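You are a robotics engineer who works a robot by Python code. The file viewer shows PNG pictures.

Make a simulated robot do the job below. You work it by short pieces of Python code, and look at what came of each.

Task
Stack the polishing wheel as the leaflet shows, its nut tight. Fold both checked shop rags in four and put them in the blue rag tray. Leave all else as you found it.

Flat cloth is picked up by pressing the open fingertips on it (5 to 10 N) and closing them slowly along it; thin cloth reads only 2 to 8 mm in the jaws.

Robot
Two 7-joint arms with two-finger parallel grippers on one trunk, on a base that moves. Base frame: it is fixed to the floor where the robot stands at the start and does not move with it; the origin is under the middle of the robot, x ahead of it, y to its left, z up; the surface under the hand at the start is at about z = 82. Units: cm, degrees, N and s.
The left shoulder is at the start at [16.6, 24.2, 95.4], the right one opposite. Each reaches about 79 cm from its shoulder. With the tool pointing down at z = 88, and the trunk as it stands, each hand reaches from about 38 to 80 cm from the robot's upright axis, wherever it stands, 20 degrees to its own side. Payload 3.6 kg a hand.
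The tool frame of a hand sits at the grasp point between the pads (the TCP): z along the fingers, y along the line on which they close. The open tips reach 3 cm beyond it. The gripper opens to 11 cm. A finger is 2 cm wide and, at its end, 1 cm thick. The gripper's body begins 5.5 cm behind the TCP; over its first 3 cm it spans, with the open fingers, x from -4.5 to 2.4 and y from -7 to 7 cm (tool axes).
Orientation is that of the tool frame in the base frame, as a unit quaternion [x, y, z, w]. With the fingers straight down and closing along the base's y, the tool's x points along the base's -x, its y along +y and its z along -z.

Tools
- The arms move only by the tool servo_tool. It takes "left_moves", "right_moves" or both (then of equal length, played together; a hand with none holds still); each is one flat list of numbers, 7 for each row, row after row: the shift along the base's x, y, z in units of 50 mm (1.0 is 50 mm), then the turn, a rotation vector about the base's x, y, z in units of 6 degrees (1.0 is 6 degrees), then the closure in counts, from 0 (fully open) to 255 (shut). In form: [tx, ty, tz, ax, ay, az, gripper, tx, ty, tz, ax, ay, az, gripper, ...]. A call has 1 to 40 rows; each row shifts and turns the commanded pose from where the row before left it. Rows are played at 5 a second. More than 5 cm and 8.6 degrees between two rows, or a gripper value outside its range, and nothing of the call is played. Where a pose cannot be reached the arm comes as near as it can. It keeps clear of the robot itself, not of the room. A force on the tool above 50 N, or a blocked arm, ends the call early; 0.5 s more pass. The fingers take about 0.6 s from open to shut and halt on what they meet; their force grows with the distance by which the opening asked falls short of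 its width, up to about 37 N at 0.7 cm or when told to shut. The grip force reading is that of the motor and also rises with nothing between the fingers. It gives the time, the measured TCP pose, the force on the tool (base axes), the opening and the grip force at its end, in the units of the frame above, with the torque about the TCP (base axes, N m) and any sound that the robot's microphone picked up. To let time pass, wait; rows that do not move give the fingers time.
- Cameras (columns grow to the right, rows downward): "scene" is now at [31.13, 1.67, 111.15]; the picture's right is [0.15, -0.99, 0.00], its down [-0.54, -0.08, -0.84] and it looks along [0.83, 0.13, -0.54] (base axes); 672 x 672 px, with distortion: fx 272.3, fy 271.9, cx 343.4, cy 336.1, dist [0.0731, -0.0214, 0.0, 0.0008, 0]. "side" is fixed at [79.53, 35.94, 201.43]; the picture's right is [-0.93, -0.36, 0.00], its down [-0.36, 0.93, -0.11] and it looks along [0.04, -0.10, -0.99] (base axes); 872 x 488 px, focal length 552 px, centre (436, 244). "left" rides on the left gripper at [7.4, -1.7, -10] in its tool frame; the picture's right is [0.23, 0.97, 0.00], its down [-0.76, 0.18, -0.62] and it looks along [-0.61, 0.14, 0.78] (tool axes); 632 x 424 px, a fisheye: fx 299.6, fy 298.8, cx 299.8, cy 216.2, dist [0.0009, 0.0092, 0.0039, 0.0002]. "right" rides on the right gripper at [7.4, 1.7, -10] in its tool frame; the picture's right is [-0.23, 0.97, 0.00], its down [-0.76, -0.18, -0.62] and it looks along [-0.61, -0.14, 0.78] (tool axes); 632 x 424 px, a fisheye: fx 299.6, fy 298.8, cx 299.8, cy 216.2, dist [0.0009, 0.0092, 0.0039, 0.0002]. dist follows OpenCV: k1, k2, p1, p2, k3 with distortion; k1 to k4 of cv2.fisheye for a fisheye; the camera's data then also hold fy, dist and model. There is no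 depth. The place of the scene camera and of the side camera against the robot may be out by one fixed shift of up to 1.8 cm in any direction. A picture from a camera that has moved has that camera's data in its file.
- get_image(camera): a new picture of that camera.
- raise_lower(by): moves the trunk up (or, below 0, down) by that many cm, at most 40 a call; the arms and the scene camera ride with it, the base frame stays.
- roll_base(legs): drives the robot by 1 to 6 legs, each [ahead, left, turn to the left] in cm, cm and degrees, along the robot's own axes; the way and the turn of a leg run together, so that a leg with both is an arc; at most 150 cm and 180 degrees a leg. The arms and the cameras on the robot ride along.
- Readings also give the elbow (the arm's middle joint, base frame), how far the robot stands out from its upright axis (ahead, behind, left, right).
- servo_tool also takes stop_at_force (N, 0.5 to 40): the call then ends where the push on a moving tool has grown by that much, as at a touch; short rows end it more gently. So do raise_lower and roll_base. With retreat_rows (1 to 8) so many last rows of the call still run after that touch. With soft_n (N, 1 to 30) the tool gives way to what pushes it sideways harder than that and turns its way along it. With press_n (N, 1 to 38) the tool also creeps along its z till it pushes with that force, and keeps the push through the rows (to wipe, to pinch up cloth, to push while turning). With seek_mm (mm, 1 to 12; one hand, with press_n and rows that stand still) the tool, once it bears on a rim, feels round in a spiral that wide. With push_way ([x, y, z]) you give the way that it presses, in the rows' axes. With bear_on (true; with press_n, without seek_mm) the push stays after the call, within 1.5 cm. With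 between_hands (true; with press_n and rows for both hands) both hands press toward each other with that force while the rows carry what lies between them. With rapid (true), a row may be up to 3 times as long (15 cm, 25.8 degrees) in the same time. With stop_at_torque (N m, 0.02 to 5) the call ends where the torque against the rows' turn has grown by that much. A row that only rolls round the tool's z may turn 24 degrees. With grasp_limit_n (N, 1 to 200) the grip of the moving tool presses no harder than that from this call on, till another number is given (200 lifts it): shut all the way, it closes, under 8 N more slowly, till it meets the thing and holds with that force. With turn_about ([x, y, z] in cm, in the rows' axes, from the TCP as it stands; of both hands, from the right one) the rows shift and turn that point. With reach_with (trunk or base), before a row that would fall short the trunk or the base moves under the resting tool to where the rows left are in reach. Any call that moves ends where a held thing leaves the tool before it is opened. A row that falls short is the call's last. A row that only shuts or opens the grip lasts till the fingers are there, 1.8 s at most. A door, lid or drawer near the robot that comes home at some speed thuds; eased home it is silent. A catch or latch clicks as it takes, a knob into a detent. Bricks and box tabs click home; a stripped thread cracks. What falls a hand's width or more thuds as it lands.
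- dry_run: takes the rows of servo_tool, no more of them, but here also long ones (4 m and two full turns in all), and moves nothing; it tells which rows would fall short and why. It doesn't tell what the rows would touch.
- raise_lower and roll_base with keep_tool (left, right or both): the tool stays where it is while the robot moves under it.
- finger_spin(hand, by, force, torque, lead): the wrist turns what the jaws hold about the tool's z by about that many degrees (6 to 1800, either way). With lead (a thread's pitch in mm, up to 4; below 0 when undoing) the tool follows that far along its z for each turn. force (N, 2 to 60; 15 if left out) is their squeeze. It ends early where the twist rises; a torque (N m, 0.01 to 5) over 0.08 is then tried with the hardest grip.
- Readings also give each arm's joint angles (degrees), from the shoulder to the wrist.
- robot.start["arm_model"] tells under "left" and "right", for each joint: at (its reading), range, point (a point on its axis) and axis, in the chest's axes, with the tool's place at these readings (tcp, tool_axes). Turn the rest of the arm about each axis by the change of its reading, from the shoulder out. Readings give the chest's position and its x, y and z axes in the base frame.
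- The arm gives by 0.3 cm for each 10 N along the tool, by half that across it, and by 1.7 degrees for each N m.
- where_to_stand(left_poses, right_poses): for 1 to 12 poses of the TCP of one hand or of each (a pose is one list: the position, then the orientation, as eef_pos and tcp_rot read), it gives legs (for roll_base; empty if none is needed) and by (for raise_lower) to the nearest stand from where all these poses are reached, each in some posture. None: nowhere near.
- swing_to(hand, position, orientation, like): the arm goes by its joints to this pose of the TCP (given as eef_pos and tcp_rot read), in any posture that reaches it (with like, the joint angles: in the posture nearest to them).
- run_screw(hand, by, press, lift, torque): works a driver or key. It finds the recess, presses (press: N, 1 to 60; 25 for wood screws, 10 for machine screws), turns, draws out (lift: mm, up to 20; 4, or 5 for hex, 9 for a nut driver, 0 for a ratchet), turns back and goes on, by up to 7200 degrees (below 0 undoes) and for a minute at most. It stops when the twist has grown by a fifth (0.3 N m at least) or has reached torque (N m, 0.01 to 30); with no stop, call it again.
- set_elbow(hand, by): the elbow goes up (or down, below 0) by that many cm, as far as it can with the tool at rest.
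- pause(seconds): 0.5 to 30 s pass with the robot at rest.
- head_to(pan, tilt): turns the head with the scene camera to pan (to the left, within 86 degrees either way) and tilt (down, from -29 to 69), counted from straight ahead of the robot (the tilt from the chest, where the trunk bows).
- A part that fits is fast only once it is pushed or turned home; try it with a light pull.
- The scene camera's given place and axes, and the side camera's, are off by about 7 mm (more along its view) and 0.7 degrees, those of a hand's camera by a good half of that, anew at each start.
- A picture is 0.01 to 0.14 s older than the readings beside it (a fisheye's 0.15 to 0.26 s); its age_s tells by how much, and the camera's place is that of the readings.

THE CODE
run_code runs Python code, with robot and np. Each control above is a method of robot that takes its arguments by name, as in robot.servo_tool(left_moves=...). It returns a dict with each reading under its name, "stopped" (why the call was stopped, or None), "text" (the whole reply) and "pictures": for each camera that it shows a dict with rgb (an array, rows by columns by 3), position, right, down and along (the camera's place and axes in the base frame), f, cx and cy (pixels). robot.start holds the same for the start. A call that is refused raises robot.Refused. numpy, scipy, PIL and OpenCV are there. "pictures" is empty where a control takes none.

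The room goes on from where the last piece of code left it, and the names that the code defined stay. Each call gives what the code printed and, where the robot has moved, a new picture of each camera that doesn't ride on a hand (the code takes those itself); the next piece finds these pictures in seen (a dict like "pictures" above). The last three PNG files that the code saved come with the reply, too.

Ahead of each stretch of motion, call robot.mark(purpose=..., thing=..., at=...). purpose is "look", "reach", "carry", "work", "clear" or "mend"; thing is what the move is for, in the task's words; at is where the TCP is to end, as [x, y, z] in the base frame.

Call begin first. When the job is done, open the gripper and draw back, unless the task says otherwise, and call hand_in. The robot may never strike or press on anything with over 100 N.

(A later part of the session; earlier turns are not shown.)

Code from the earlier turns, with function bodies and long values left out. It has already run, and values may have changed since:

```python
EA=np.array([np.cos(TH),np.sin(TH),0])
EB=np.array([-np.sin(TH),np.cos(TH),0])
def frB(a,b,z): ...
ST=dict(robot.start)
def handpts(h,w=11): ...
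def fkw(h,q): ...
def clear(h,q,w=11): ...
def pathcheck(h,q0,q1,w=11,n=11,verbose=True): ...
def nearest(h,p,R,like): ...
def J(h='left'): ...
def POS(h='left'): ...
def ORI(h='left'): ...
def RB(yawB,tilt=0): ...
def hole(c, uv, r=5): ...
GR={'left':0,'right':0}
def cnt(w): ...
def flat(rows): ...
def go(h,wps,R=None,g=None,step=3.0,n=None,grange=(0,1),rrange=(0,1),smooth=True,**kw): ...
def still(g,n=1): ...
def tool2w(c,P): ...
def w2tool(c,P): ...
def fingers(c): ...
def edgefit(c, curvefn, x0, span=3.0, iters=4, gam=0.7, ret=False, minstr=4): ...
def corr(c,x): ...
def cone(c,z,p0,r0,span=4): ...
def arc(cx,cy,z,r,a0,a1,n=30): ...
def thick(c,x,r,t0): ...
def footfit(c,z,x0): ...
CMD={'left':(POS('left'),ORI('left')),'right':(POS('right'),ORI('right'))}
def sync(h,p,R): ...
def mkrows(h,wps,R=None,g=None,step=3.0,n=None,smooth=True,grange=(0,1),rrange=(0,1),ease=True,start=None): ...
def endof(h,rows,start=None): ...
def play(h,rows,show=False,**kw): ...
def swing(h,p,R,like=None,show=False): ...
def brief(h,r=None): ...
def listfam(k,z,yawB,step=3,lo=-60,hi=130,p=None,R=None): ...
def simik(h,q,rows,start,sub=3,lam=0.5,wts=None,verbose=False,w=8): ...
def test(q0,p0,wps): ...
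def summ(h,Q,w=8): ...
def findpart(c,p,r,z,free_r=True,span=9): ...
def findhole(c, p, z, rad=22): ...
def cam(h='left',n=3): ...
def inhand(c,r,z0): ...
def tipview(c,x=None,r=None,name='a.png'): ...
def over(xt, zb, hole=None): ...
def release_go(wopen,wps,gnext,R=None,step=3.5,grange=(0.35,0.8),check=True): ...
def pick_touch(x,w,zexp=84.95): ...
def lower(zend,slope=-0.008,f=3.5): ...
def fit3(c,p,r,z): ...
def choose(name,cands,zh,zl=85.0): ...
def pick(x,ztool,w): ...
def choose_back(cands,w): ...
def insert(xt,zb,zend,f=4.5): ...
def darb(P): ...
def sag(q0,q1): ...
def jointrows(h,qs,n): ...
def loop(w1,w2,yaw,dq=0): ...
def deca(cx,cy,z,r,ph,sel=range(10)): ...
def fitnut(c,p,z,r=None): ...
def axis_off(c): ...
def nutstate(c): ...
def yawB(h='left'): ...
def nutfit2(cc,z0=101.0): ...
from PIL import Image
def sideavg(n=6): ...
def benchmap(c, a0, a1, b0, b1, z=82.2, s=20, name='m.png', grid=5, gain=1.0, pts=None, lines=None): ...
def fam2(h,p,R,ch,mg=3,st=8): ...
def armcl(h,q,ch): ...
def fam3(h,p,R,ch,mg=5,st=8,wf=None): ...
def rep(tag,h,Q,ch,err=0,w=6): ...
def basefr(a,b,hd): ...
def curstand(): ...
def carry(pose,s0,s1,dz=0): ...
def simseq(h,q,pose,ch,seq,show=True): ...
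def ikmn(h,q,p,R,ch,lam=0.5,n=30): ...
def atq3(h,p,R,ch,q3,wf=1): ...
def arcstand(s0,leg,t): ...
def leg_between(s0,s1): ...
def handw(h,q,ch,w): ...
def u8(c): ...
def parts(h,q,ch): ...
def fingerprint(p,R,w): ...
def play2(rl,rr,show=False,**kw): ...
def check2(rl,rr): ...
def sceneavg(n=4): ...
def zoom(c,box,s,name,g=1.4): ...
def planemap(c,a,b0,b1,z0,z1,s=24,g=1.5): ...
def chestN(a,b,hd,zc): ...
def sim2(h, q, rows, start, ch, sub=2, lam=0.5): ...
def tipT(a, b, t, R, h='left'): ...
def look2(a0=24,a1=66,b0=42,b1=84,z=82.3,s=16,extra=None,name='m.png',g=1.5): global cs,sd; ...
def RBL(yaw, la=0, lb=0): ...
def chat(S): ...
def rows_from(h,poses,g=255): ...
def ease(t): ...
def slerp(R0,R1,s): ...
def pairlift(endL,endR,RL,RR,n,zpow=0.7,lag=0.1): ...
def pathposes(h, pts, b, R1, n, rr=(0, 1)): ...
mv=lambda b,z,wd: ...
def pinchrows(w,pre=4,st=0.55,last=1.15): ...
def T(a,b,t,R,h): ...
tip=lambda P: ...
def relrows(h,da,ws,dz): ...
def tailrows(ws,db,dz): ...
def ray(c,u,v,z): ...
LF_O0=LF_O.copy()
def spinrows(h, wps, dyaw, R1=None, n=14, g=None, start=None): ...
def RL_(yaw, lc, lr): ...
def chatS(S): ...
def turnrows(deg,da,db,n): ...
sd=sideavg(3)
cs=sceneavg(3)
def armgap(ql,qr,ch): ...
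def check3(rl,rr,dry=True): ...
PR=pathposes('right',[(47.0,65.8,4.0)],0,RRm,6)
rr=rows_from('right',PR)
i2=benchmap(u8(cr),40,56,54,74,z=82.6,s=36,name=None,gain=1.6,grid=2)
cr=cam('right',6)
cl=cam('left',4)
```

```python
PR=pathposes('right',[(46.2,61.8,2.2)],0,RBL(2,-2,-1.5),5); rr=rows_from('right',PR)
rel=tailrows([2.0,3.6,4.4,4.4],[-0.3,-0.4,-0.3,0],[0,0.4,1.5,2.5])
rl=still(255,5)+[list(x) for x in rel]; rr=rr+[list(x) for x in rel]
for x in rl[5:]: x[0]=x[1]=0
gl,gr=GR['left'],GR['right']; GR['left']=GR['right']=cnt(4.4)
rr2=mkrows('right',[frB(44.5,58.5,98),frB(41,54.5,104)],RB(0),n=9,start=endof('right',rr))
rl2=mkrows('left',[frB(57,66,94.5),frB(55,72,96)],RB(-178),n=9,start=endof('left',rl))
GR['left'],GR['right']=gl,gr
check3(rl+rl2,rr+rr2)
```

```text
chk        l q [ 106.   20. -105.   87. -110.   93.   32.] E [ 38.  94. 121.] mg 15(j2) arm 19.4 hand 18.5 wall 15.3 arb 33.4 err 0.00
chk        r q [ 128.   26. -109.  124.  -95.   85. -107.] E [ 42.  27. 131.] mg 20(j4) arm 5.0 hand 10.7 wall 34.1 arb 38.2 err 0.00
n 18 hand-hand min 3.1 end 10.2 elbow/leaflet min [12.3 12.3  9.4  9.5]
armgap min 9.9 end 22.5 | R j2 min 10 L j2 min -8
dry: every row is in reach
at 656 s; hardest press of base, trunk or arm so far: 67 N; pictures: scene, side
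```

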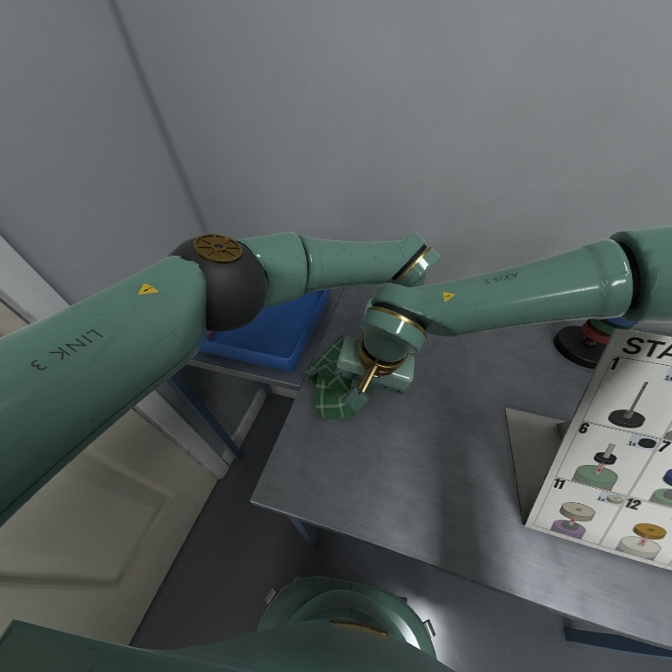

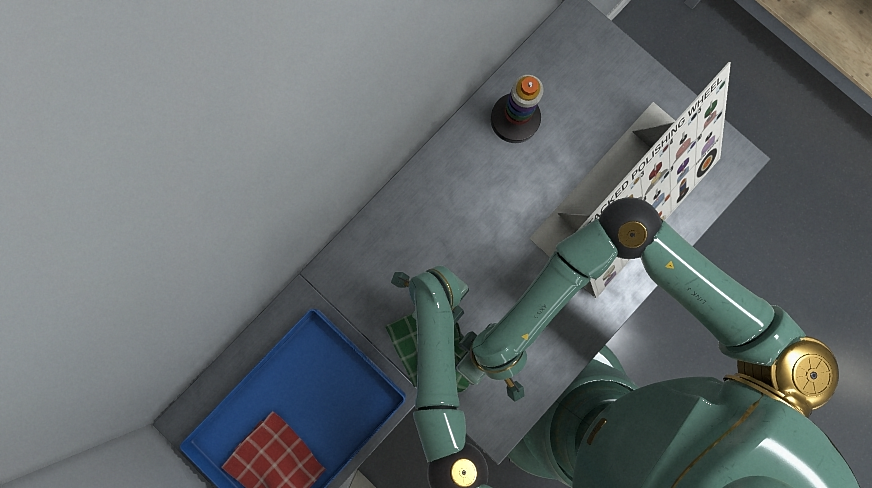

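```python
robot.mark(purpose='mend',thing='green checked shop rag: let go, to spread it afresh from a corner',at=[float(x) for x in frB(55,72,96)])
r=play2(rl+rl2+still(cnt(4.4),2),rr+rr2+still(cnt(4.4),2))
cl=cam('left'); cr=cam('right')
look2(38,68,54,84,z=82.4,s=24)
i1=benchmap(u8(cl),38,66,56,84,z=82.3,s=26,name=None,gain=1.5,grid=2)
i2=benchmap(u8(cr),38,66,56,84,z=82.6,s=26,name=None,gain=1.5,grid=2)
Image.fromarray(np.hstack([i1,i2])).save('r.png')
Image.fromarray(zoom(cs,(290,320,410,440),7,None,1.6)).save('s.png')
```

```text
left t 660.7 B [54.93 72.02 96.05] F [0.0, -0.4, 0.6] M [0.05, 0.01, 0.02] w 4.39 gf 0.1 q [ 106.   20. -105.   87. -110.   93.   33.] E [ 38.  95. 121.] zc 117.92
right t 660.7 B [ 40.98  54.5  103.96] F [0.7, 0.6, 0.3] M [-0.08, 0.09, 0.0] w 4.43 gf 0.0 q [ 128.   26. -109.  124.  -95.   85. -107.] E [ 42.  27. 131.] zc 117.92
   >> None ['hardest press of base, trunk or arm so far: 67 N', 'stops so far: 2']
at 661 s; hardest press of base, trunk or arm so far: 67 N; pictures: scene, side, m.png, r.png, s.png
```

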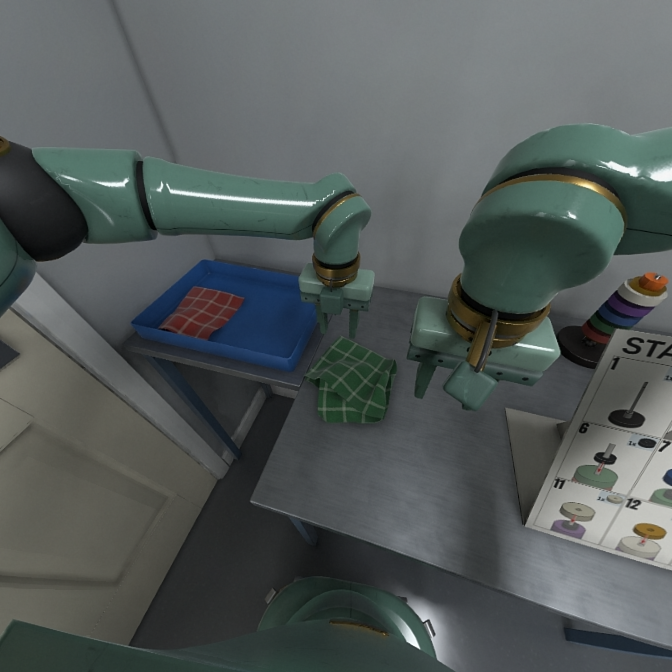

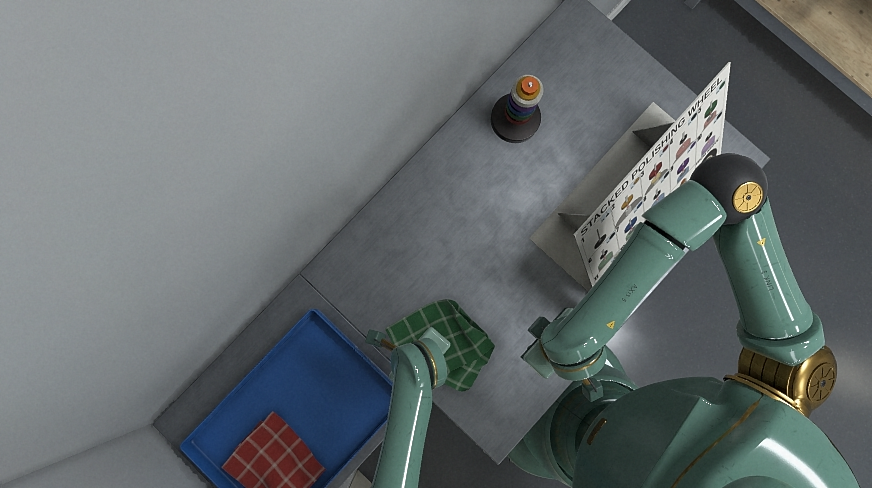

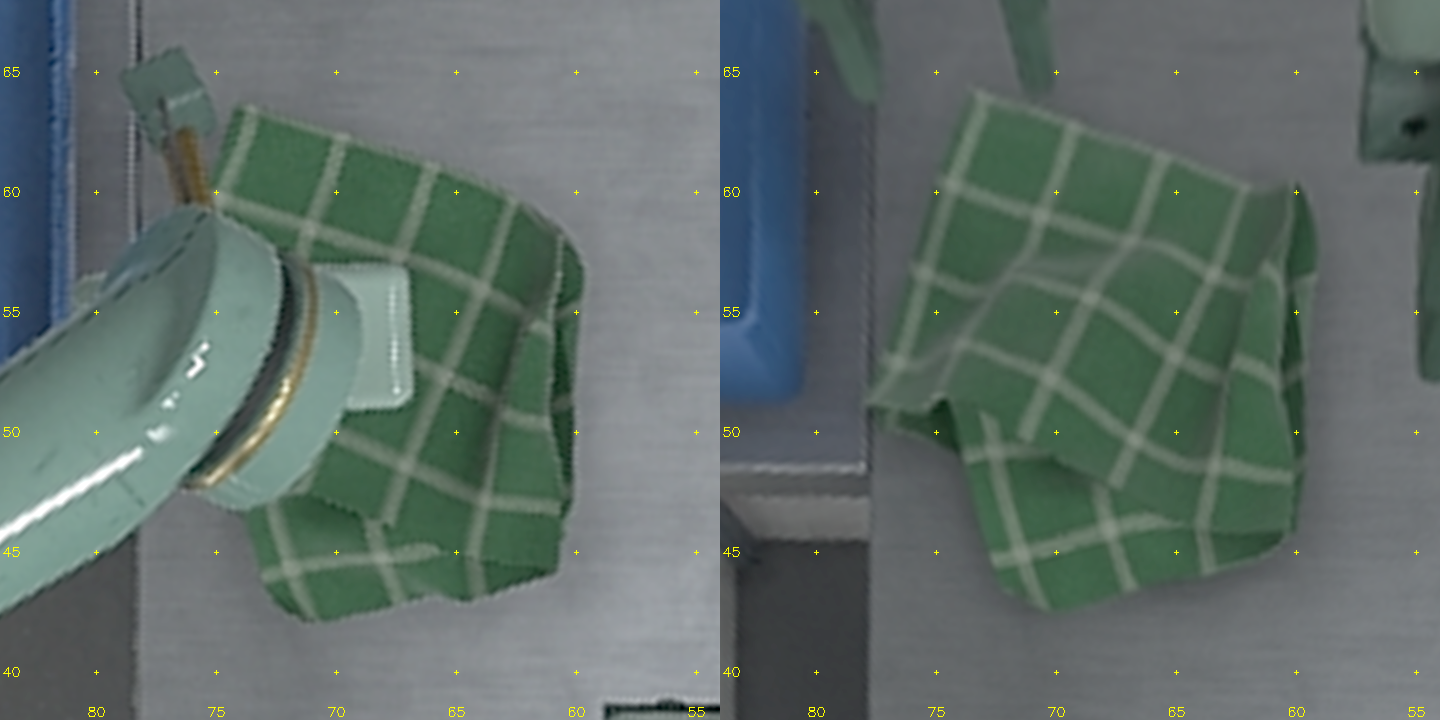

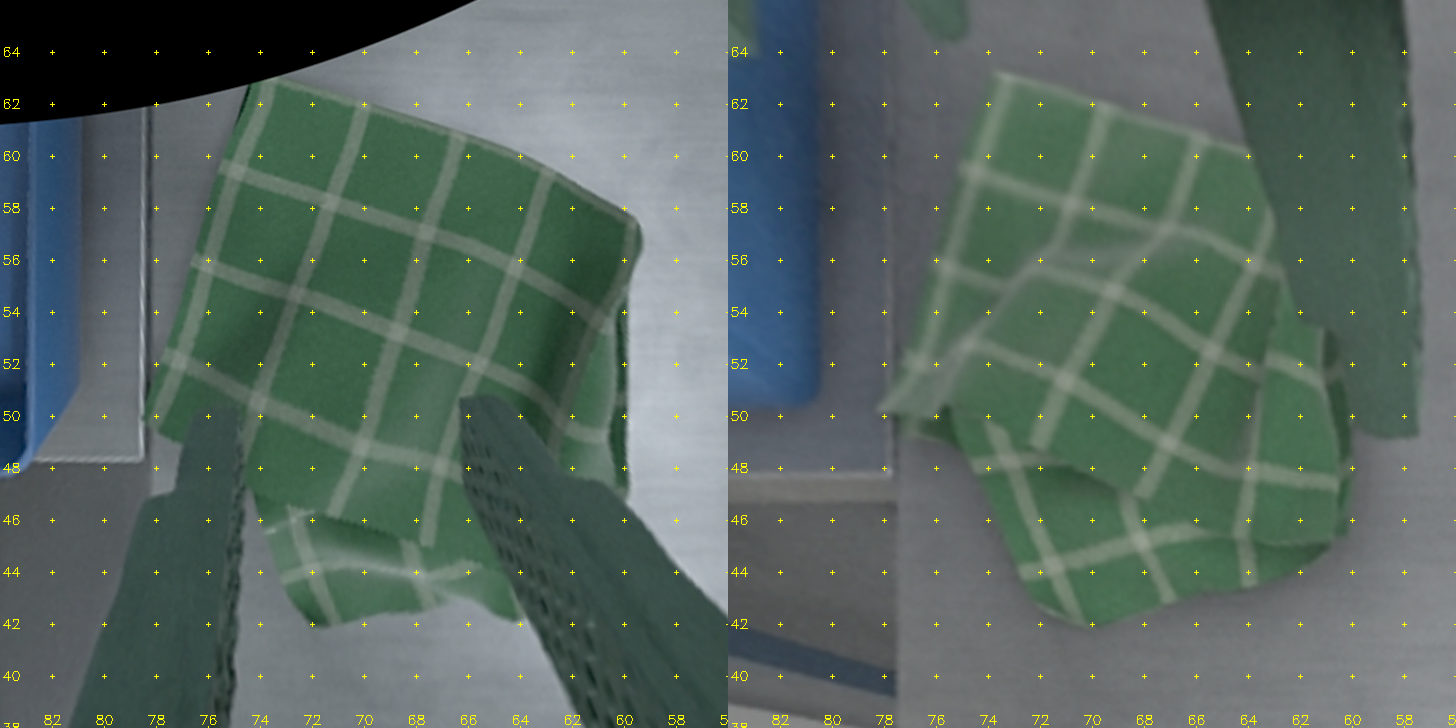

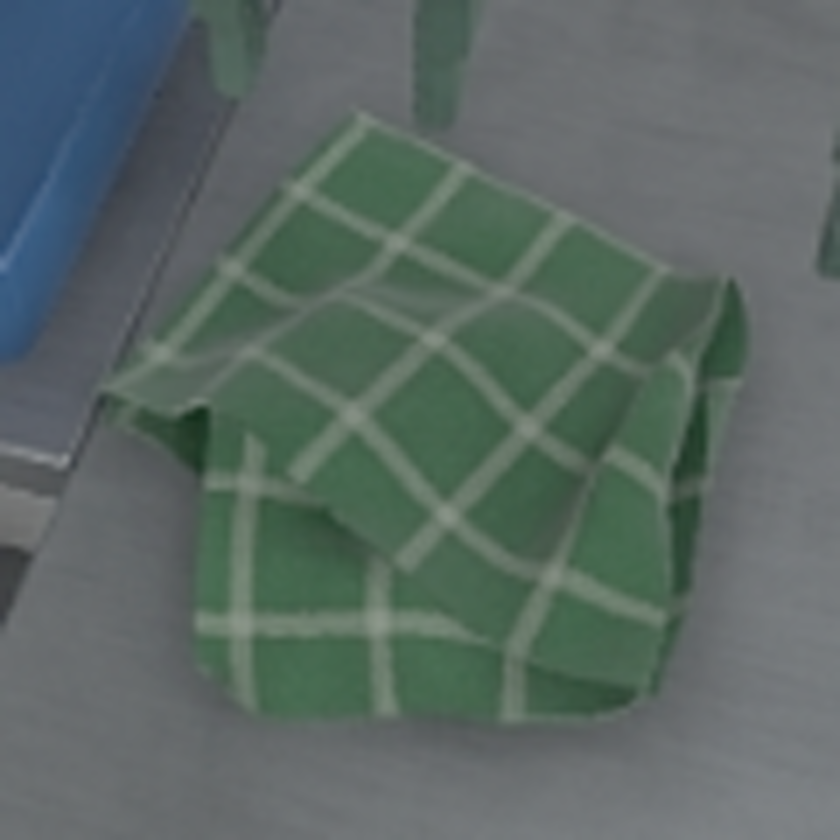

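```python
CMD['right']=(POS('right'),ORI('right')); CMD['left']=(POS('left'),ORI('left'))
RLc=RB(-119)
robot.mark(purpose='mend',thing='green checked shop rag: take a free corner to shake it out',at=[float(x) for x in frB(43.35,70.95,85)])
rl=mkrows('left',[frB(47,72,93),frB(43.5,71.1,89.5),frB(43.35,70.95,87.2)],RLc,n=12,g=cnt(4.5),rrange=(0,0.85))
check3(rl,[])
r=play('left',rl+still(cnt(4.5),2))
cl=cam('left')
fp=fingerprint(frB(43.35,70.95,85),RLc,4.5)
i1=benchmap(u8(cl),38,51,64,78,z=82.1,s=48,name=None,gain=1.6,grid=2,lines=fp)
Image.fromarray(np.hstack([i1,zoom(cl,(150,40,470,280),2.6,None,1.6)])).save('r.png')
```

```text
chk        l q [  92.   27. -104.  112. -130.   92.  114.] E [ 36.  98. 113.] mg 30(j4) arm 26.6 hand 26.1 wall 21.1 arb 44.7 err 0.00
chk        r q [ 128.   26. -109.  124.  -95.   85. -108.] E [ 42.  27. 131.] mg 20(j4) arm 16.4 hand 10.7 wall 39.7 arb 39.0 err 0.00
n 12 hand-hand min 5.8 end 7.3 elbow/leaflet min [24.2 24.4 21.9 20.4]
armgap min 17.3 end 17.8 | R j2 min 26 L j2 min 21
dry: every row is in reach
left t 663.6 B [43.34 70.93 87.08] F [0.0, -0.4, 0.8] M [0.05, -0.01, 0.02] w 4.39 gf 0.1 q [  91.   27. -103.  112. -130.   92.  113.] E [ 36.  98. 113.] zc 117.92
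   >> None ['hardest press of base, trunk or arm so far: 67 N', 'stops so far: 2']
at 664 s; hardest press of base, trunk or arm so far: 67 N; pictures: scene, side, r.png
```

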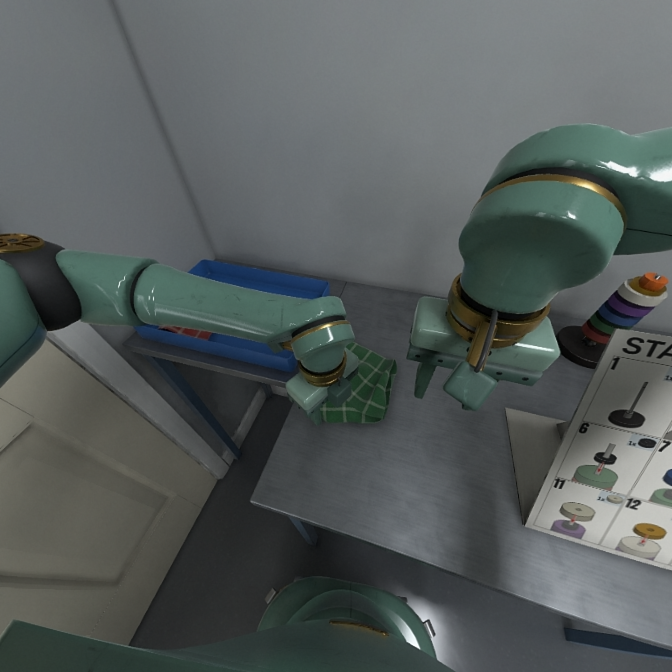

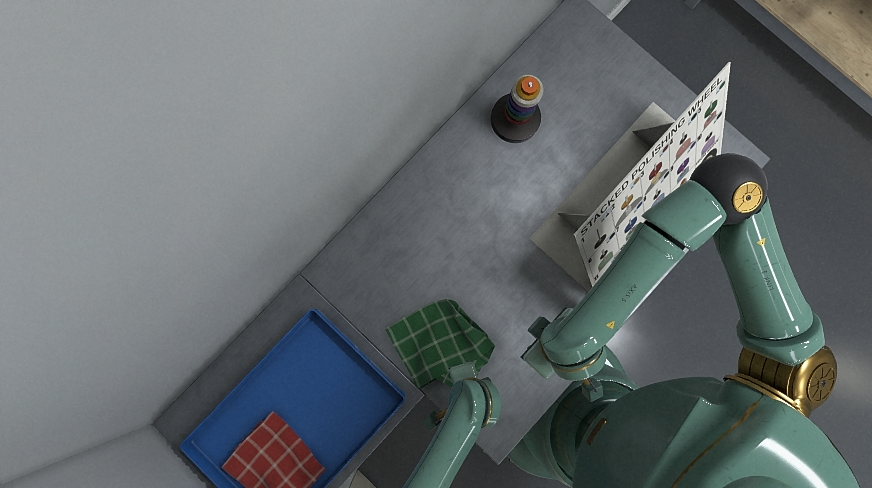

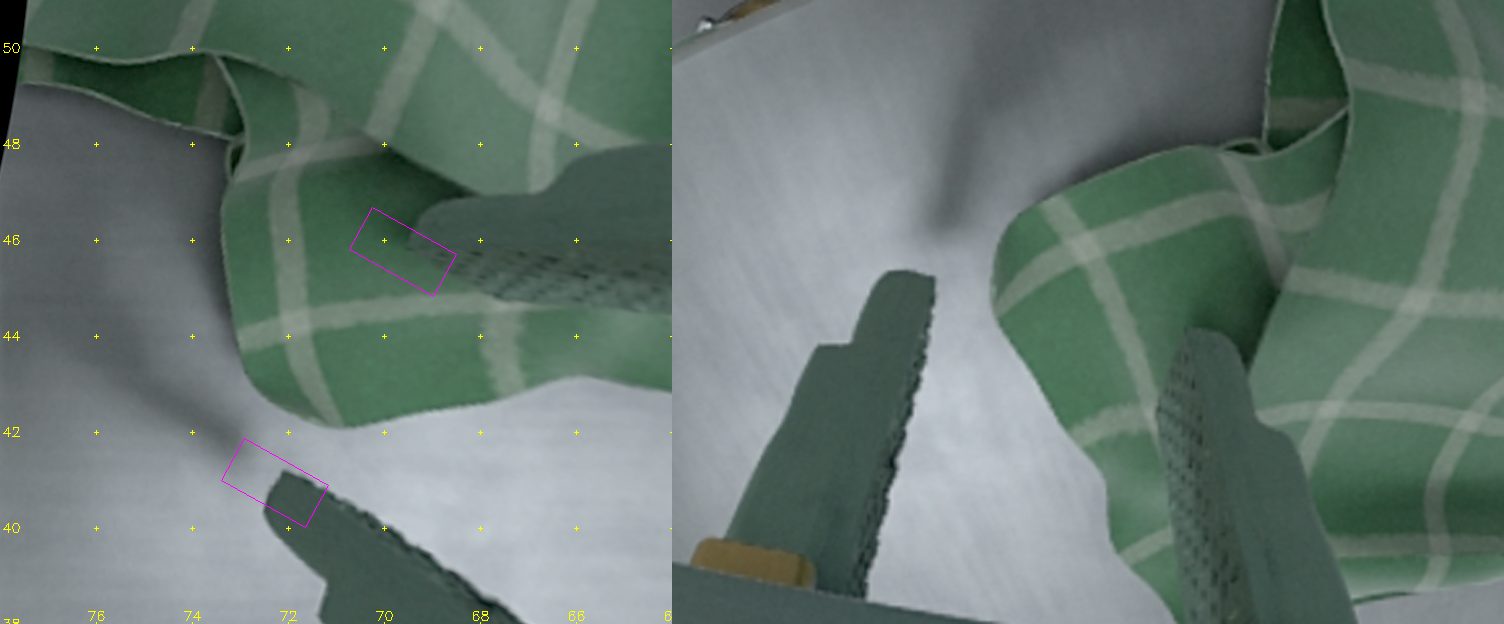

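```python
fp=fingerprint(POS('left'),ORI('left'),4.4)
look2(30,72,50,90,s=16,extra=fp)
cl=cam('left'); zoom(cl,(0,0,632,424),2,'l.png')
brief('left');brief('right'); print(curstand())
```

```text
left t 663.6 B [43.34 70.93 87.08] F [0.0, -0.4, 0.8] M [0.05, -0.01, 0.02] w 4.39 gf 0.1 q [  91.   27. -103.  112. -130.   92.  113.] E [ 36.  98. 113.] zc 117.92
right t 663.6 B [ 40.99  54.5  103.95] F [0.8, 0.5, 0.1] M [-0.07, 0.1, 0.0] w 4.43 gf 0.0 q [ 128.   26. -109.  124.  -95.   85. -107.] E [ 42.  27. 131.] zc 117.92
(np.float64(4.344420493607169), np.float64(57.69381778470485), 6.799999999999999)
at 664 s; hardest press of base, trunk or arm so far: 67 N; pictures: m.png, l.png
```

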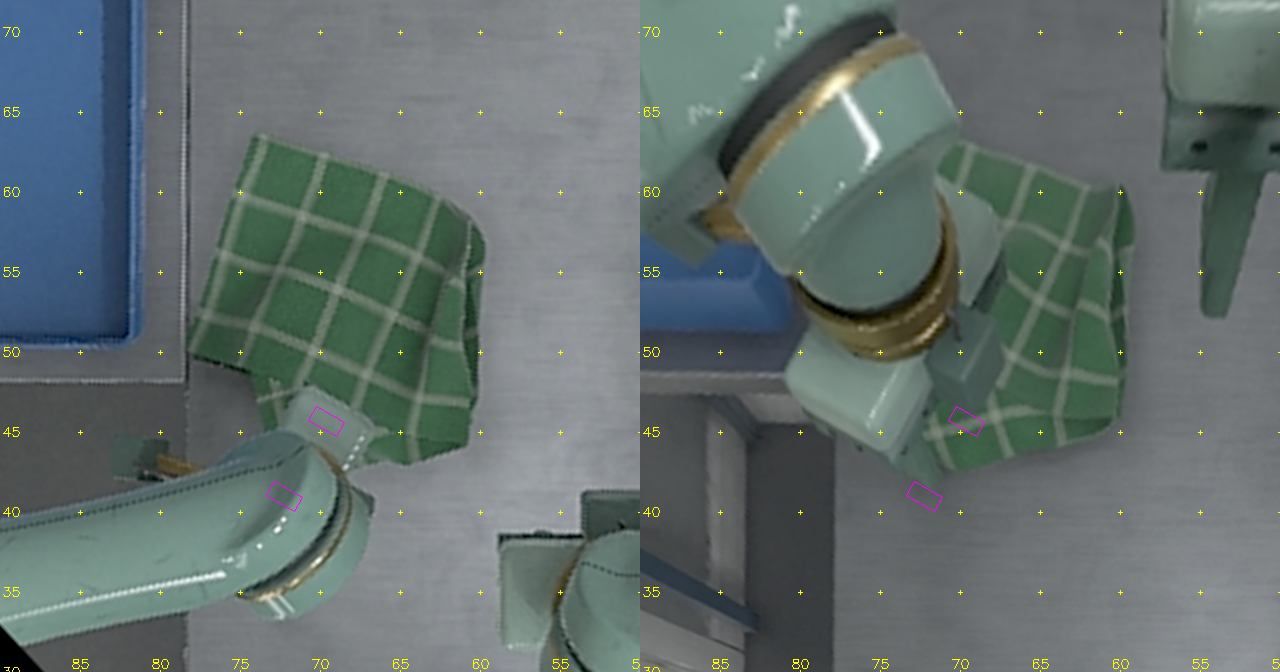

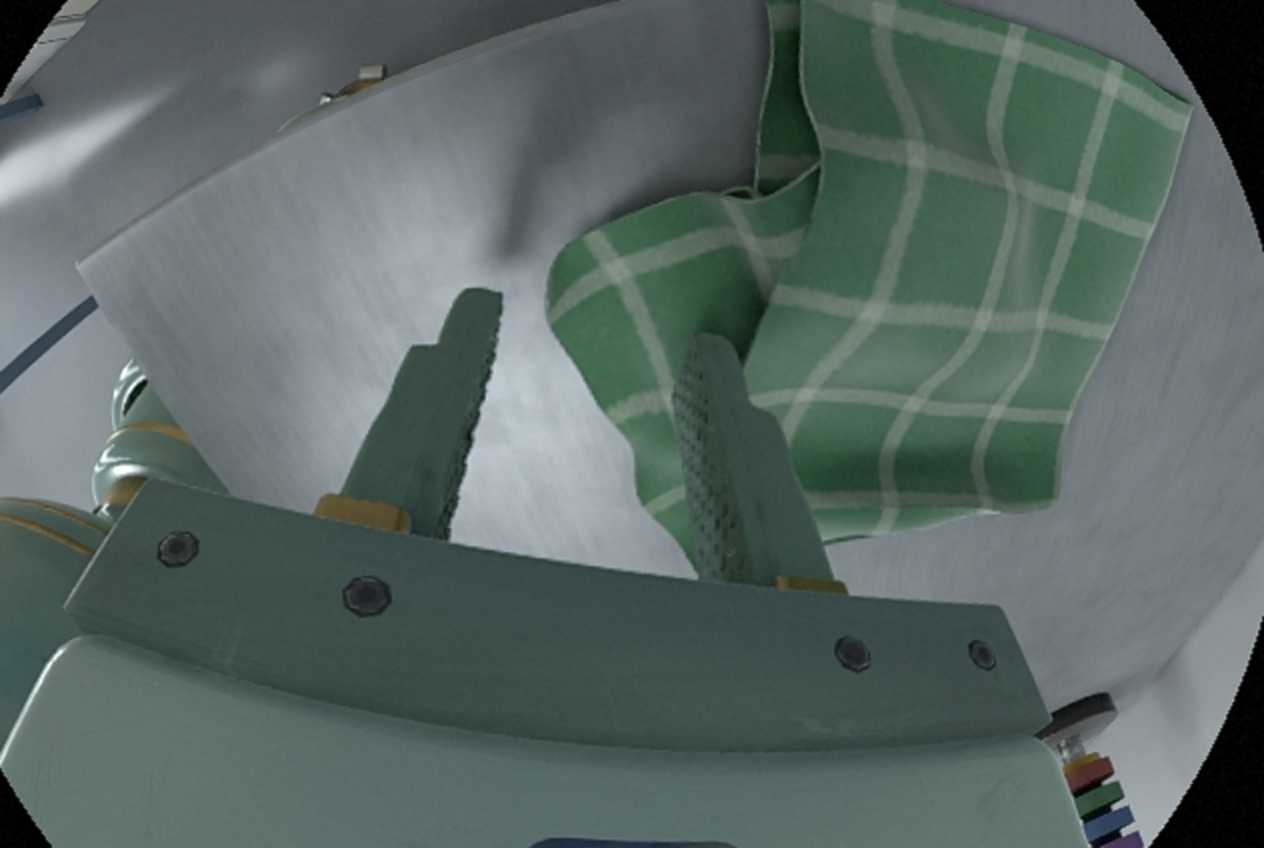

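```python
robot.mark(purpose='mend',thing='green rag corner',at=list(frB(43.34,70.93,85.0)))
CMD['left']=(CMD['left'][0],CMD['left'][1])
rows=mkrows('left',[frB(43.34,70.93,85.5)],n=2)
r=play('left',rows)
r=play('left',pinchrows(4.4,4,0.55,1.15),press_n=6)
CMD['left']=(POS('left'),ORI('left'))
cl=cam('left'); zoom(cl,(0,0,632,424),2,'l.png')
```

```text
left t 664.5 B [43.38 70.87 85.47] F [-0.1, -0.4, 1.0] M [0.06, -0.01, 0.01] w 4.39 gf 0.1 q [  89.   27. -104.  111. -132.   91.  114.] E [ 36.  98. 112.] zc 117.92
   >> None ['hardest press of base, trunk or arm so far: 67 N', 'stops so far: 2']
left t 668.5 B [43.4  70.87 85.06] F [1.0, 0.1, 6.8] M [0.06, -0.09, 0.01] w 0.18 gf 36.4 q [  89.   27. -104.  111. -132.   91.  114.] E [ 36.  98. 112.] zc 117.93
   >> None ['hardest press of base, trunk or arm so far: 67 N', 'stops so far: 2']
at 668 s; hardest press of base, trunk or arm so far: 67 N; pictures: scene, side, l.png
```

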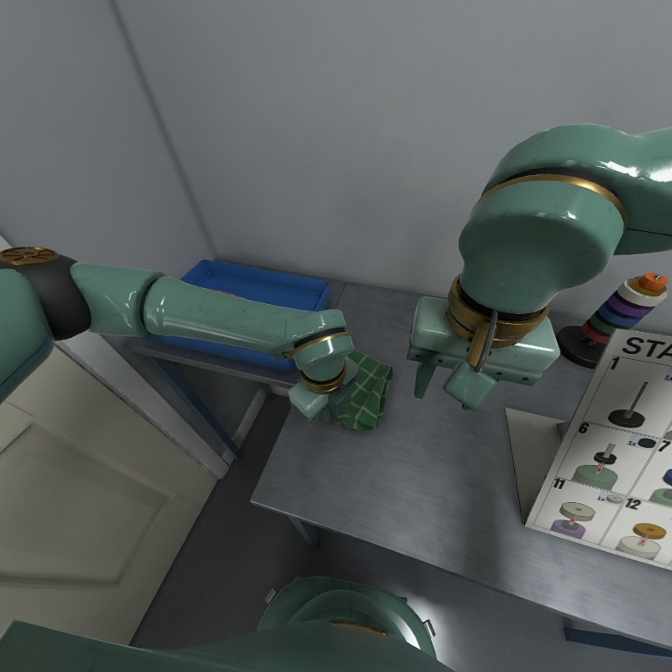

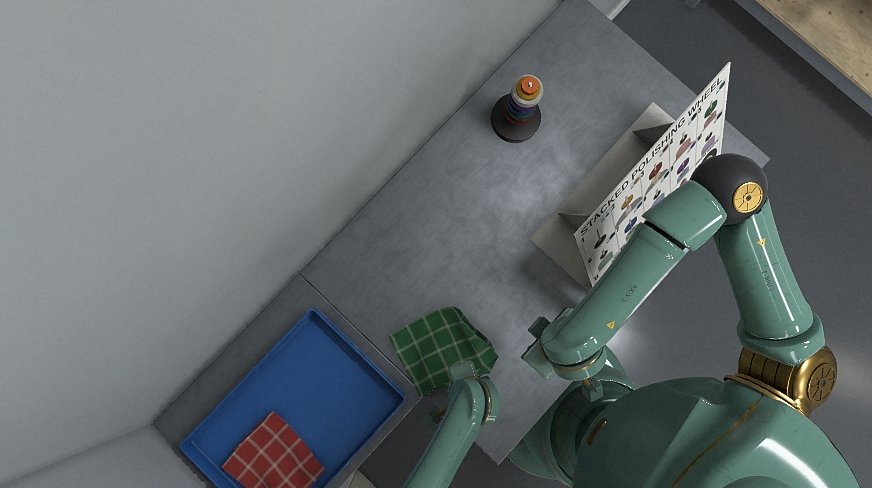

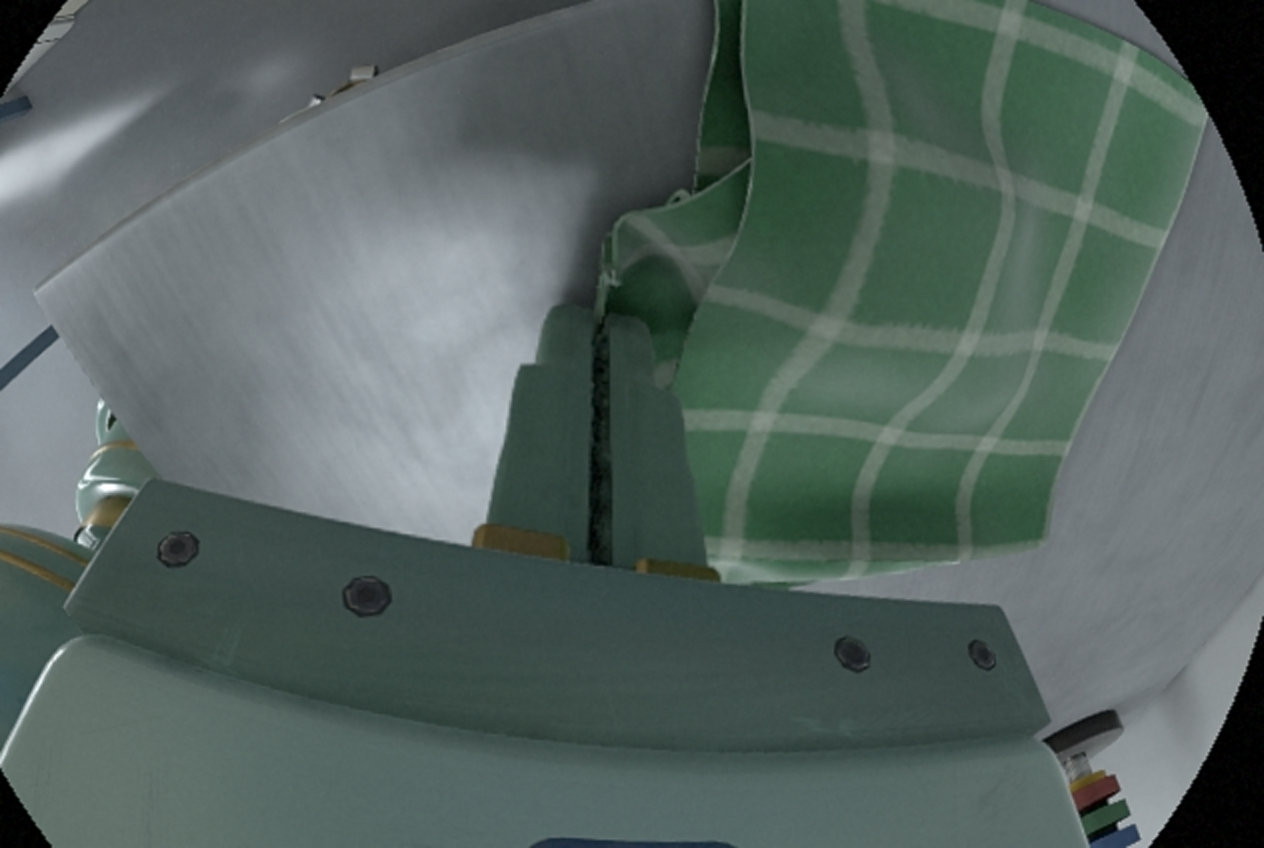

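```python
print(ST['chest position'], ST.get('trunk travel'))
for end,yaw in[((56,68,129),-119),((58,66,129),-119),((60,64,129),-135),((52,68,129),-119)]:
    rows=mkrows('left',[frB(44.5,70.3,92),frB((44+end[0])/2+1,(70+end[1])/2,106),frB(*end)],RB(yaw),255,step=3.0)
    print(end,yaw,len(rows)); check3(rows,[])
```

```text
[30.84, 50.65, 117.93] None
(56, 68, 129) -119 20
chk        l q [ 139.   -1. -106.   42. -105.  140.   44.] E [ 33.  82. 137.] mg 22(j2) arm 26.0 hand 25.2 wall 21.9 arb 44.9 err 0.00
chk        r q [ 128.   26. -109.  124.  -95.   85. -108.] E [ 42.  27. 131.] mg 20(j4) arm 16.4 hand 10.7 wall 39.8 arb 39.0 err 0.00
n 20 hand-hand min 4.2 end 15.0 elbow/leaflet min [24.3 24.4 21.9 20.4]
armgap min 16.1 end 24.9 | R j2 min 26 L j2 min -1
dry: every row is in reach
(58, 66, 129) -119 20
chk        l q [ 136.  -15. -117.   17. -108.  152.   24.] E [ 34.  75. 134.] mg 8(j2) arm 25.9 hand 24.6 wall 19.9 arb 43.8 err 0.05
chk        r q [ 128.   26. -109.  124.  -95.   85. -108.] E [ 42.  27. 131.] mg 20(j4) arm 16.4 hand 10.7 wall 39.8 arb 39.0 err 0.00
n 20 hand-hand min 4.1 end 15.3 elbow/leaflet min [24.3 24.4 21.9 20.4]
armgap min 16.1 end 23.7 | R j2 min 26 L j2 min -15
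dry: every row is in reach
(60, 64, 129) -135 20
chk        l q [ 135.  -16. -117.   17. -102.  144.   16.] E [ 34.  74. 134.] mg 4(j2) arm 25.6 hand 23.2 wall 18.4 arb 42.3 err 1.74
chk        r q [ 128.   26. -109.  124.  -95.   85. -108.] E [ 42.  27. 131.] mg 20(j4) arm 16.4 hand 10.7 wall 39.8 arb 39.0 err 0.00
n 20 hand-hand min 4.0 end 15.3 elbow/leaflet min [24.3 24.4 21.9 20.4]
armgap min 16.0 end 22.7 | R j2 min 26 L j2 min -19
dry: left hand would fall short: row 19, 20 (row 19: the arm is stretched; short by 1.7 cm and 1.0 degrees; the last pose is in reach with the trunk moved by 10.0 cm; with reach_with the robot looks for a place from which the rows are in reach)
(52, 68, 129) -119 19
chk        l q [ 140.    7.  -99.   60. -104.  136.   58.] E [ 32.  87. 138.] mg 28(j6) arm 26.1 hand 25.0 wall 25.9 arb 45.7 err 0.00
chk        r q [ 128.   26. -109.  124.  -95.   85. -108.] E [ 42.  27. 131.] mg 20(j4) arm 16.4 hand 10.7 wall 39.8 arb 39.0 err 0.00
n 19 hand-hand min 4.1 end 12.7 elbow/leaflet min [24.3 24.4 21.9 20.4]
armgap min 16.1 end 22.7 | R j2 min 26 L j2 min 7
dry: every row is in reach
at 668 s; hardest press of base, trunk or arm so far: 67 N; pictures: scene, side
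```

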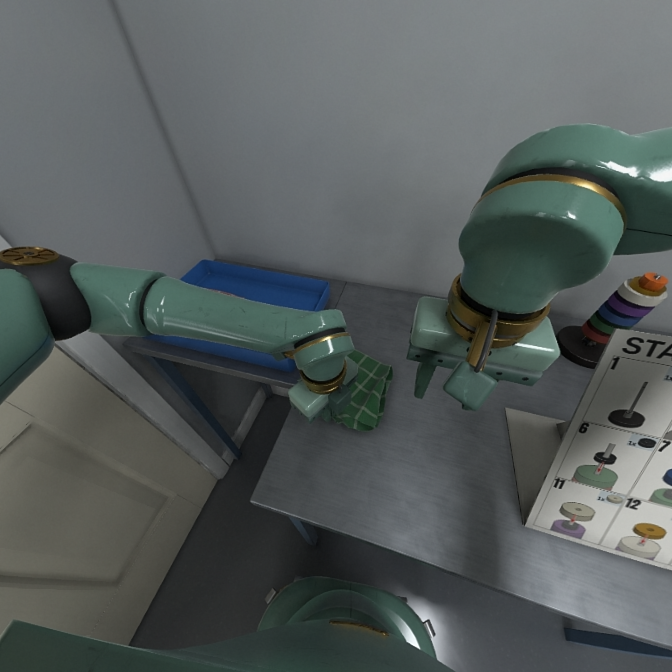

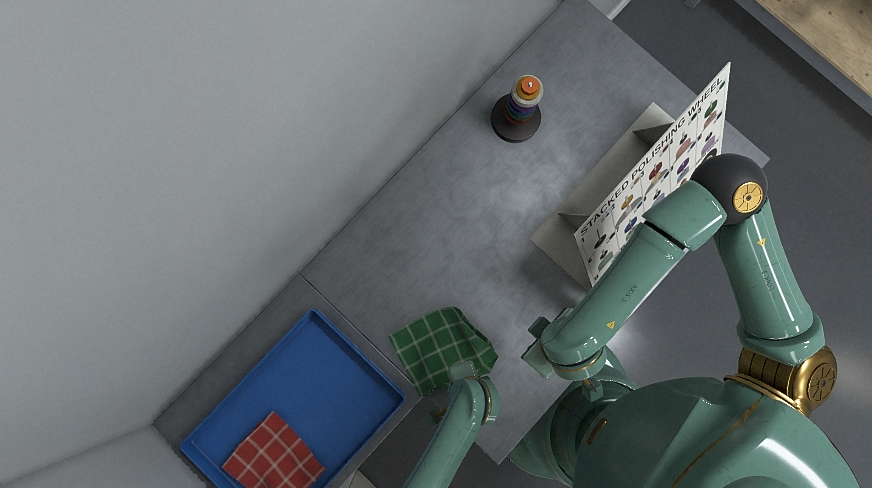

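```python
end=(54,69.5,129)
rows=mkrows('left',[frB(44.5,71.0,92),frB(50,71,106),frB(*end)],RBL(-119,-10,0),255,step=2.8,rrange=(0.4,1))
check3(rows,[])
robot.mark(purpose='mend',thing='green rag, hung by a corner',at=list(frB(*end)))
r=play('left',rows+still(255,2))
cs=sceneavg(3); zoom(cs,(200,60,480,440),3,'s.png')
cr=cam('right'); zoom(cr,(0,0,632,424),2,'r.png')
cl=cam('left'); zoom(cl,(0,0,632,424),2,'l.png')
```

```text
chk        l q [ 139.   12.  -95.   67. -108.  127.   66.] E [ 32.  89. 137.] mg 31(j4) arm 26.5 hand 26.7 wall 25.0 arb 47.0 err 0.00
chk        r q [ 128.   26. -109.  124.  -95.   85. -108.] E [ 42.  27. 131.] mg 20(j4) arm 16.4 hand 10.7 wall 39.8 arb 39.0 err 0.00
n 21 hand-hand min 5.1 end 15.1 elbow/leaflet min [24.3 24.4 21.9 20.4]
armgap min 17.0 end 23.8 | R j2 min 26 L j2 min 12
dry: every row is in reach
left t 673.1 B [ 54.06  69.51 128.83] F [0.0, -0.5, 0.4] M [0.09, 0.04, 0.01] w 0.18 gf 37.6 q [ 138.   12.  -95.   67. -108.  127.   66.] E [ 32.  89. 137.] zc 117.92
   >> None ['hardest press of base, trunk or arm so far: 67 N', 'stops so far: 2']
at 675 s; hardest press of base, trunk or arm so far: 67 N; pictures: scene, side, s.png, r.png, l.png
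```

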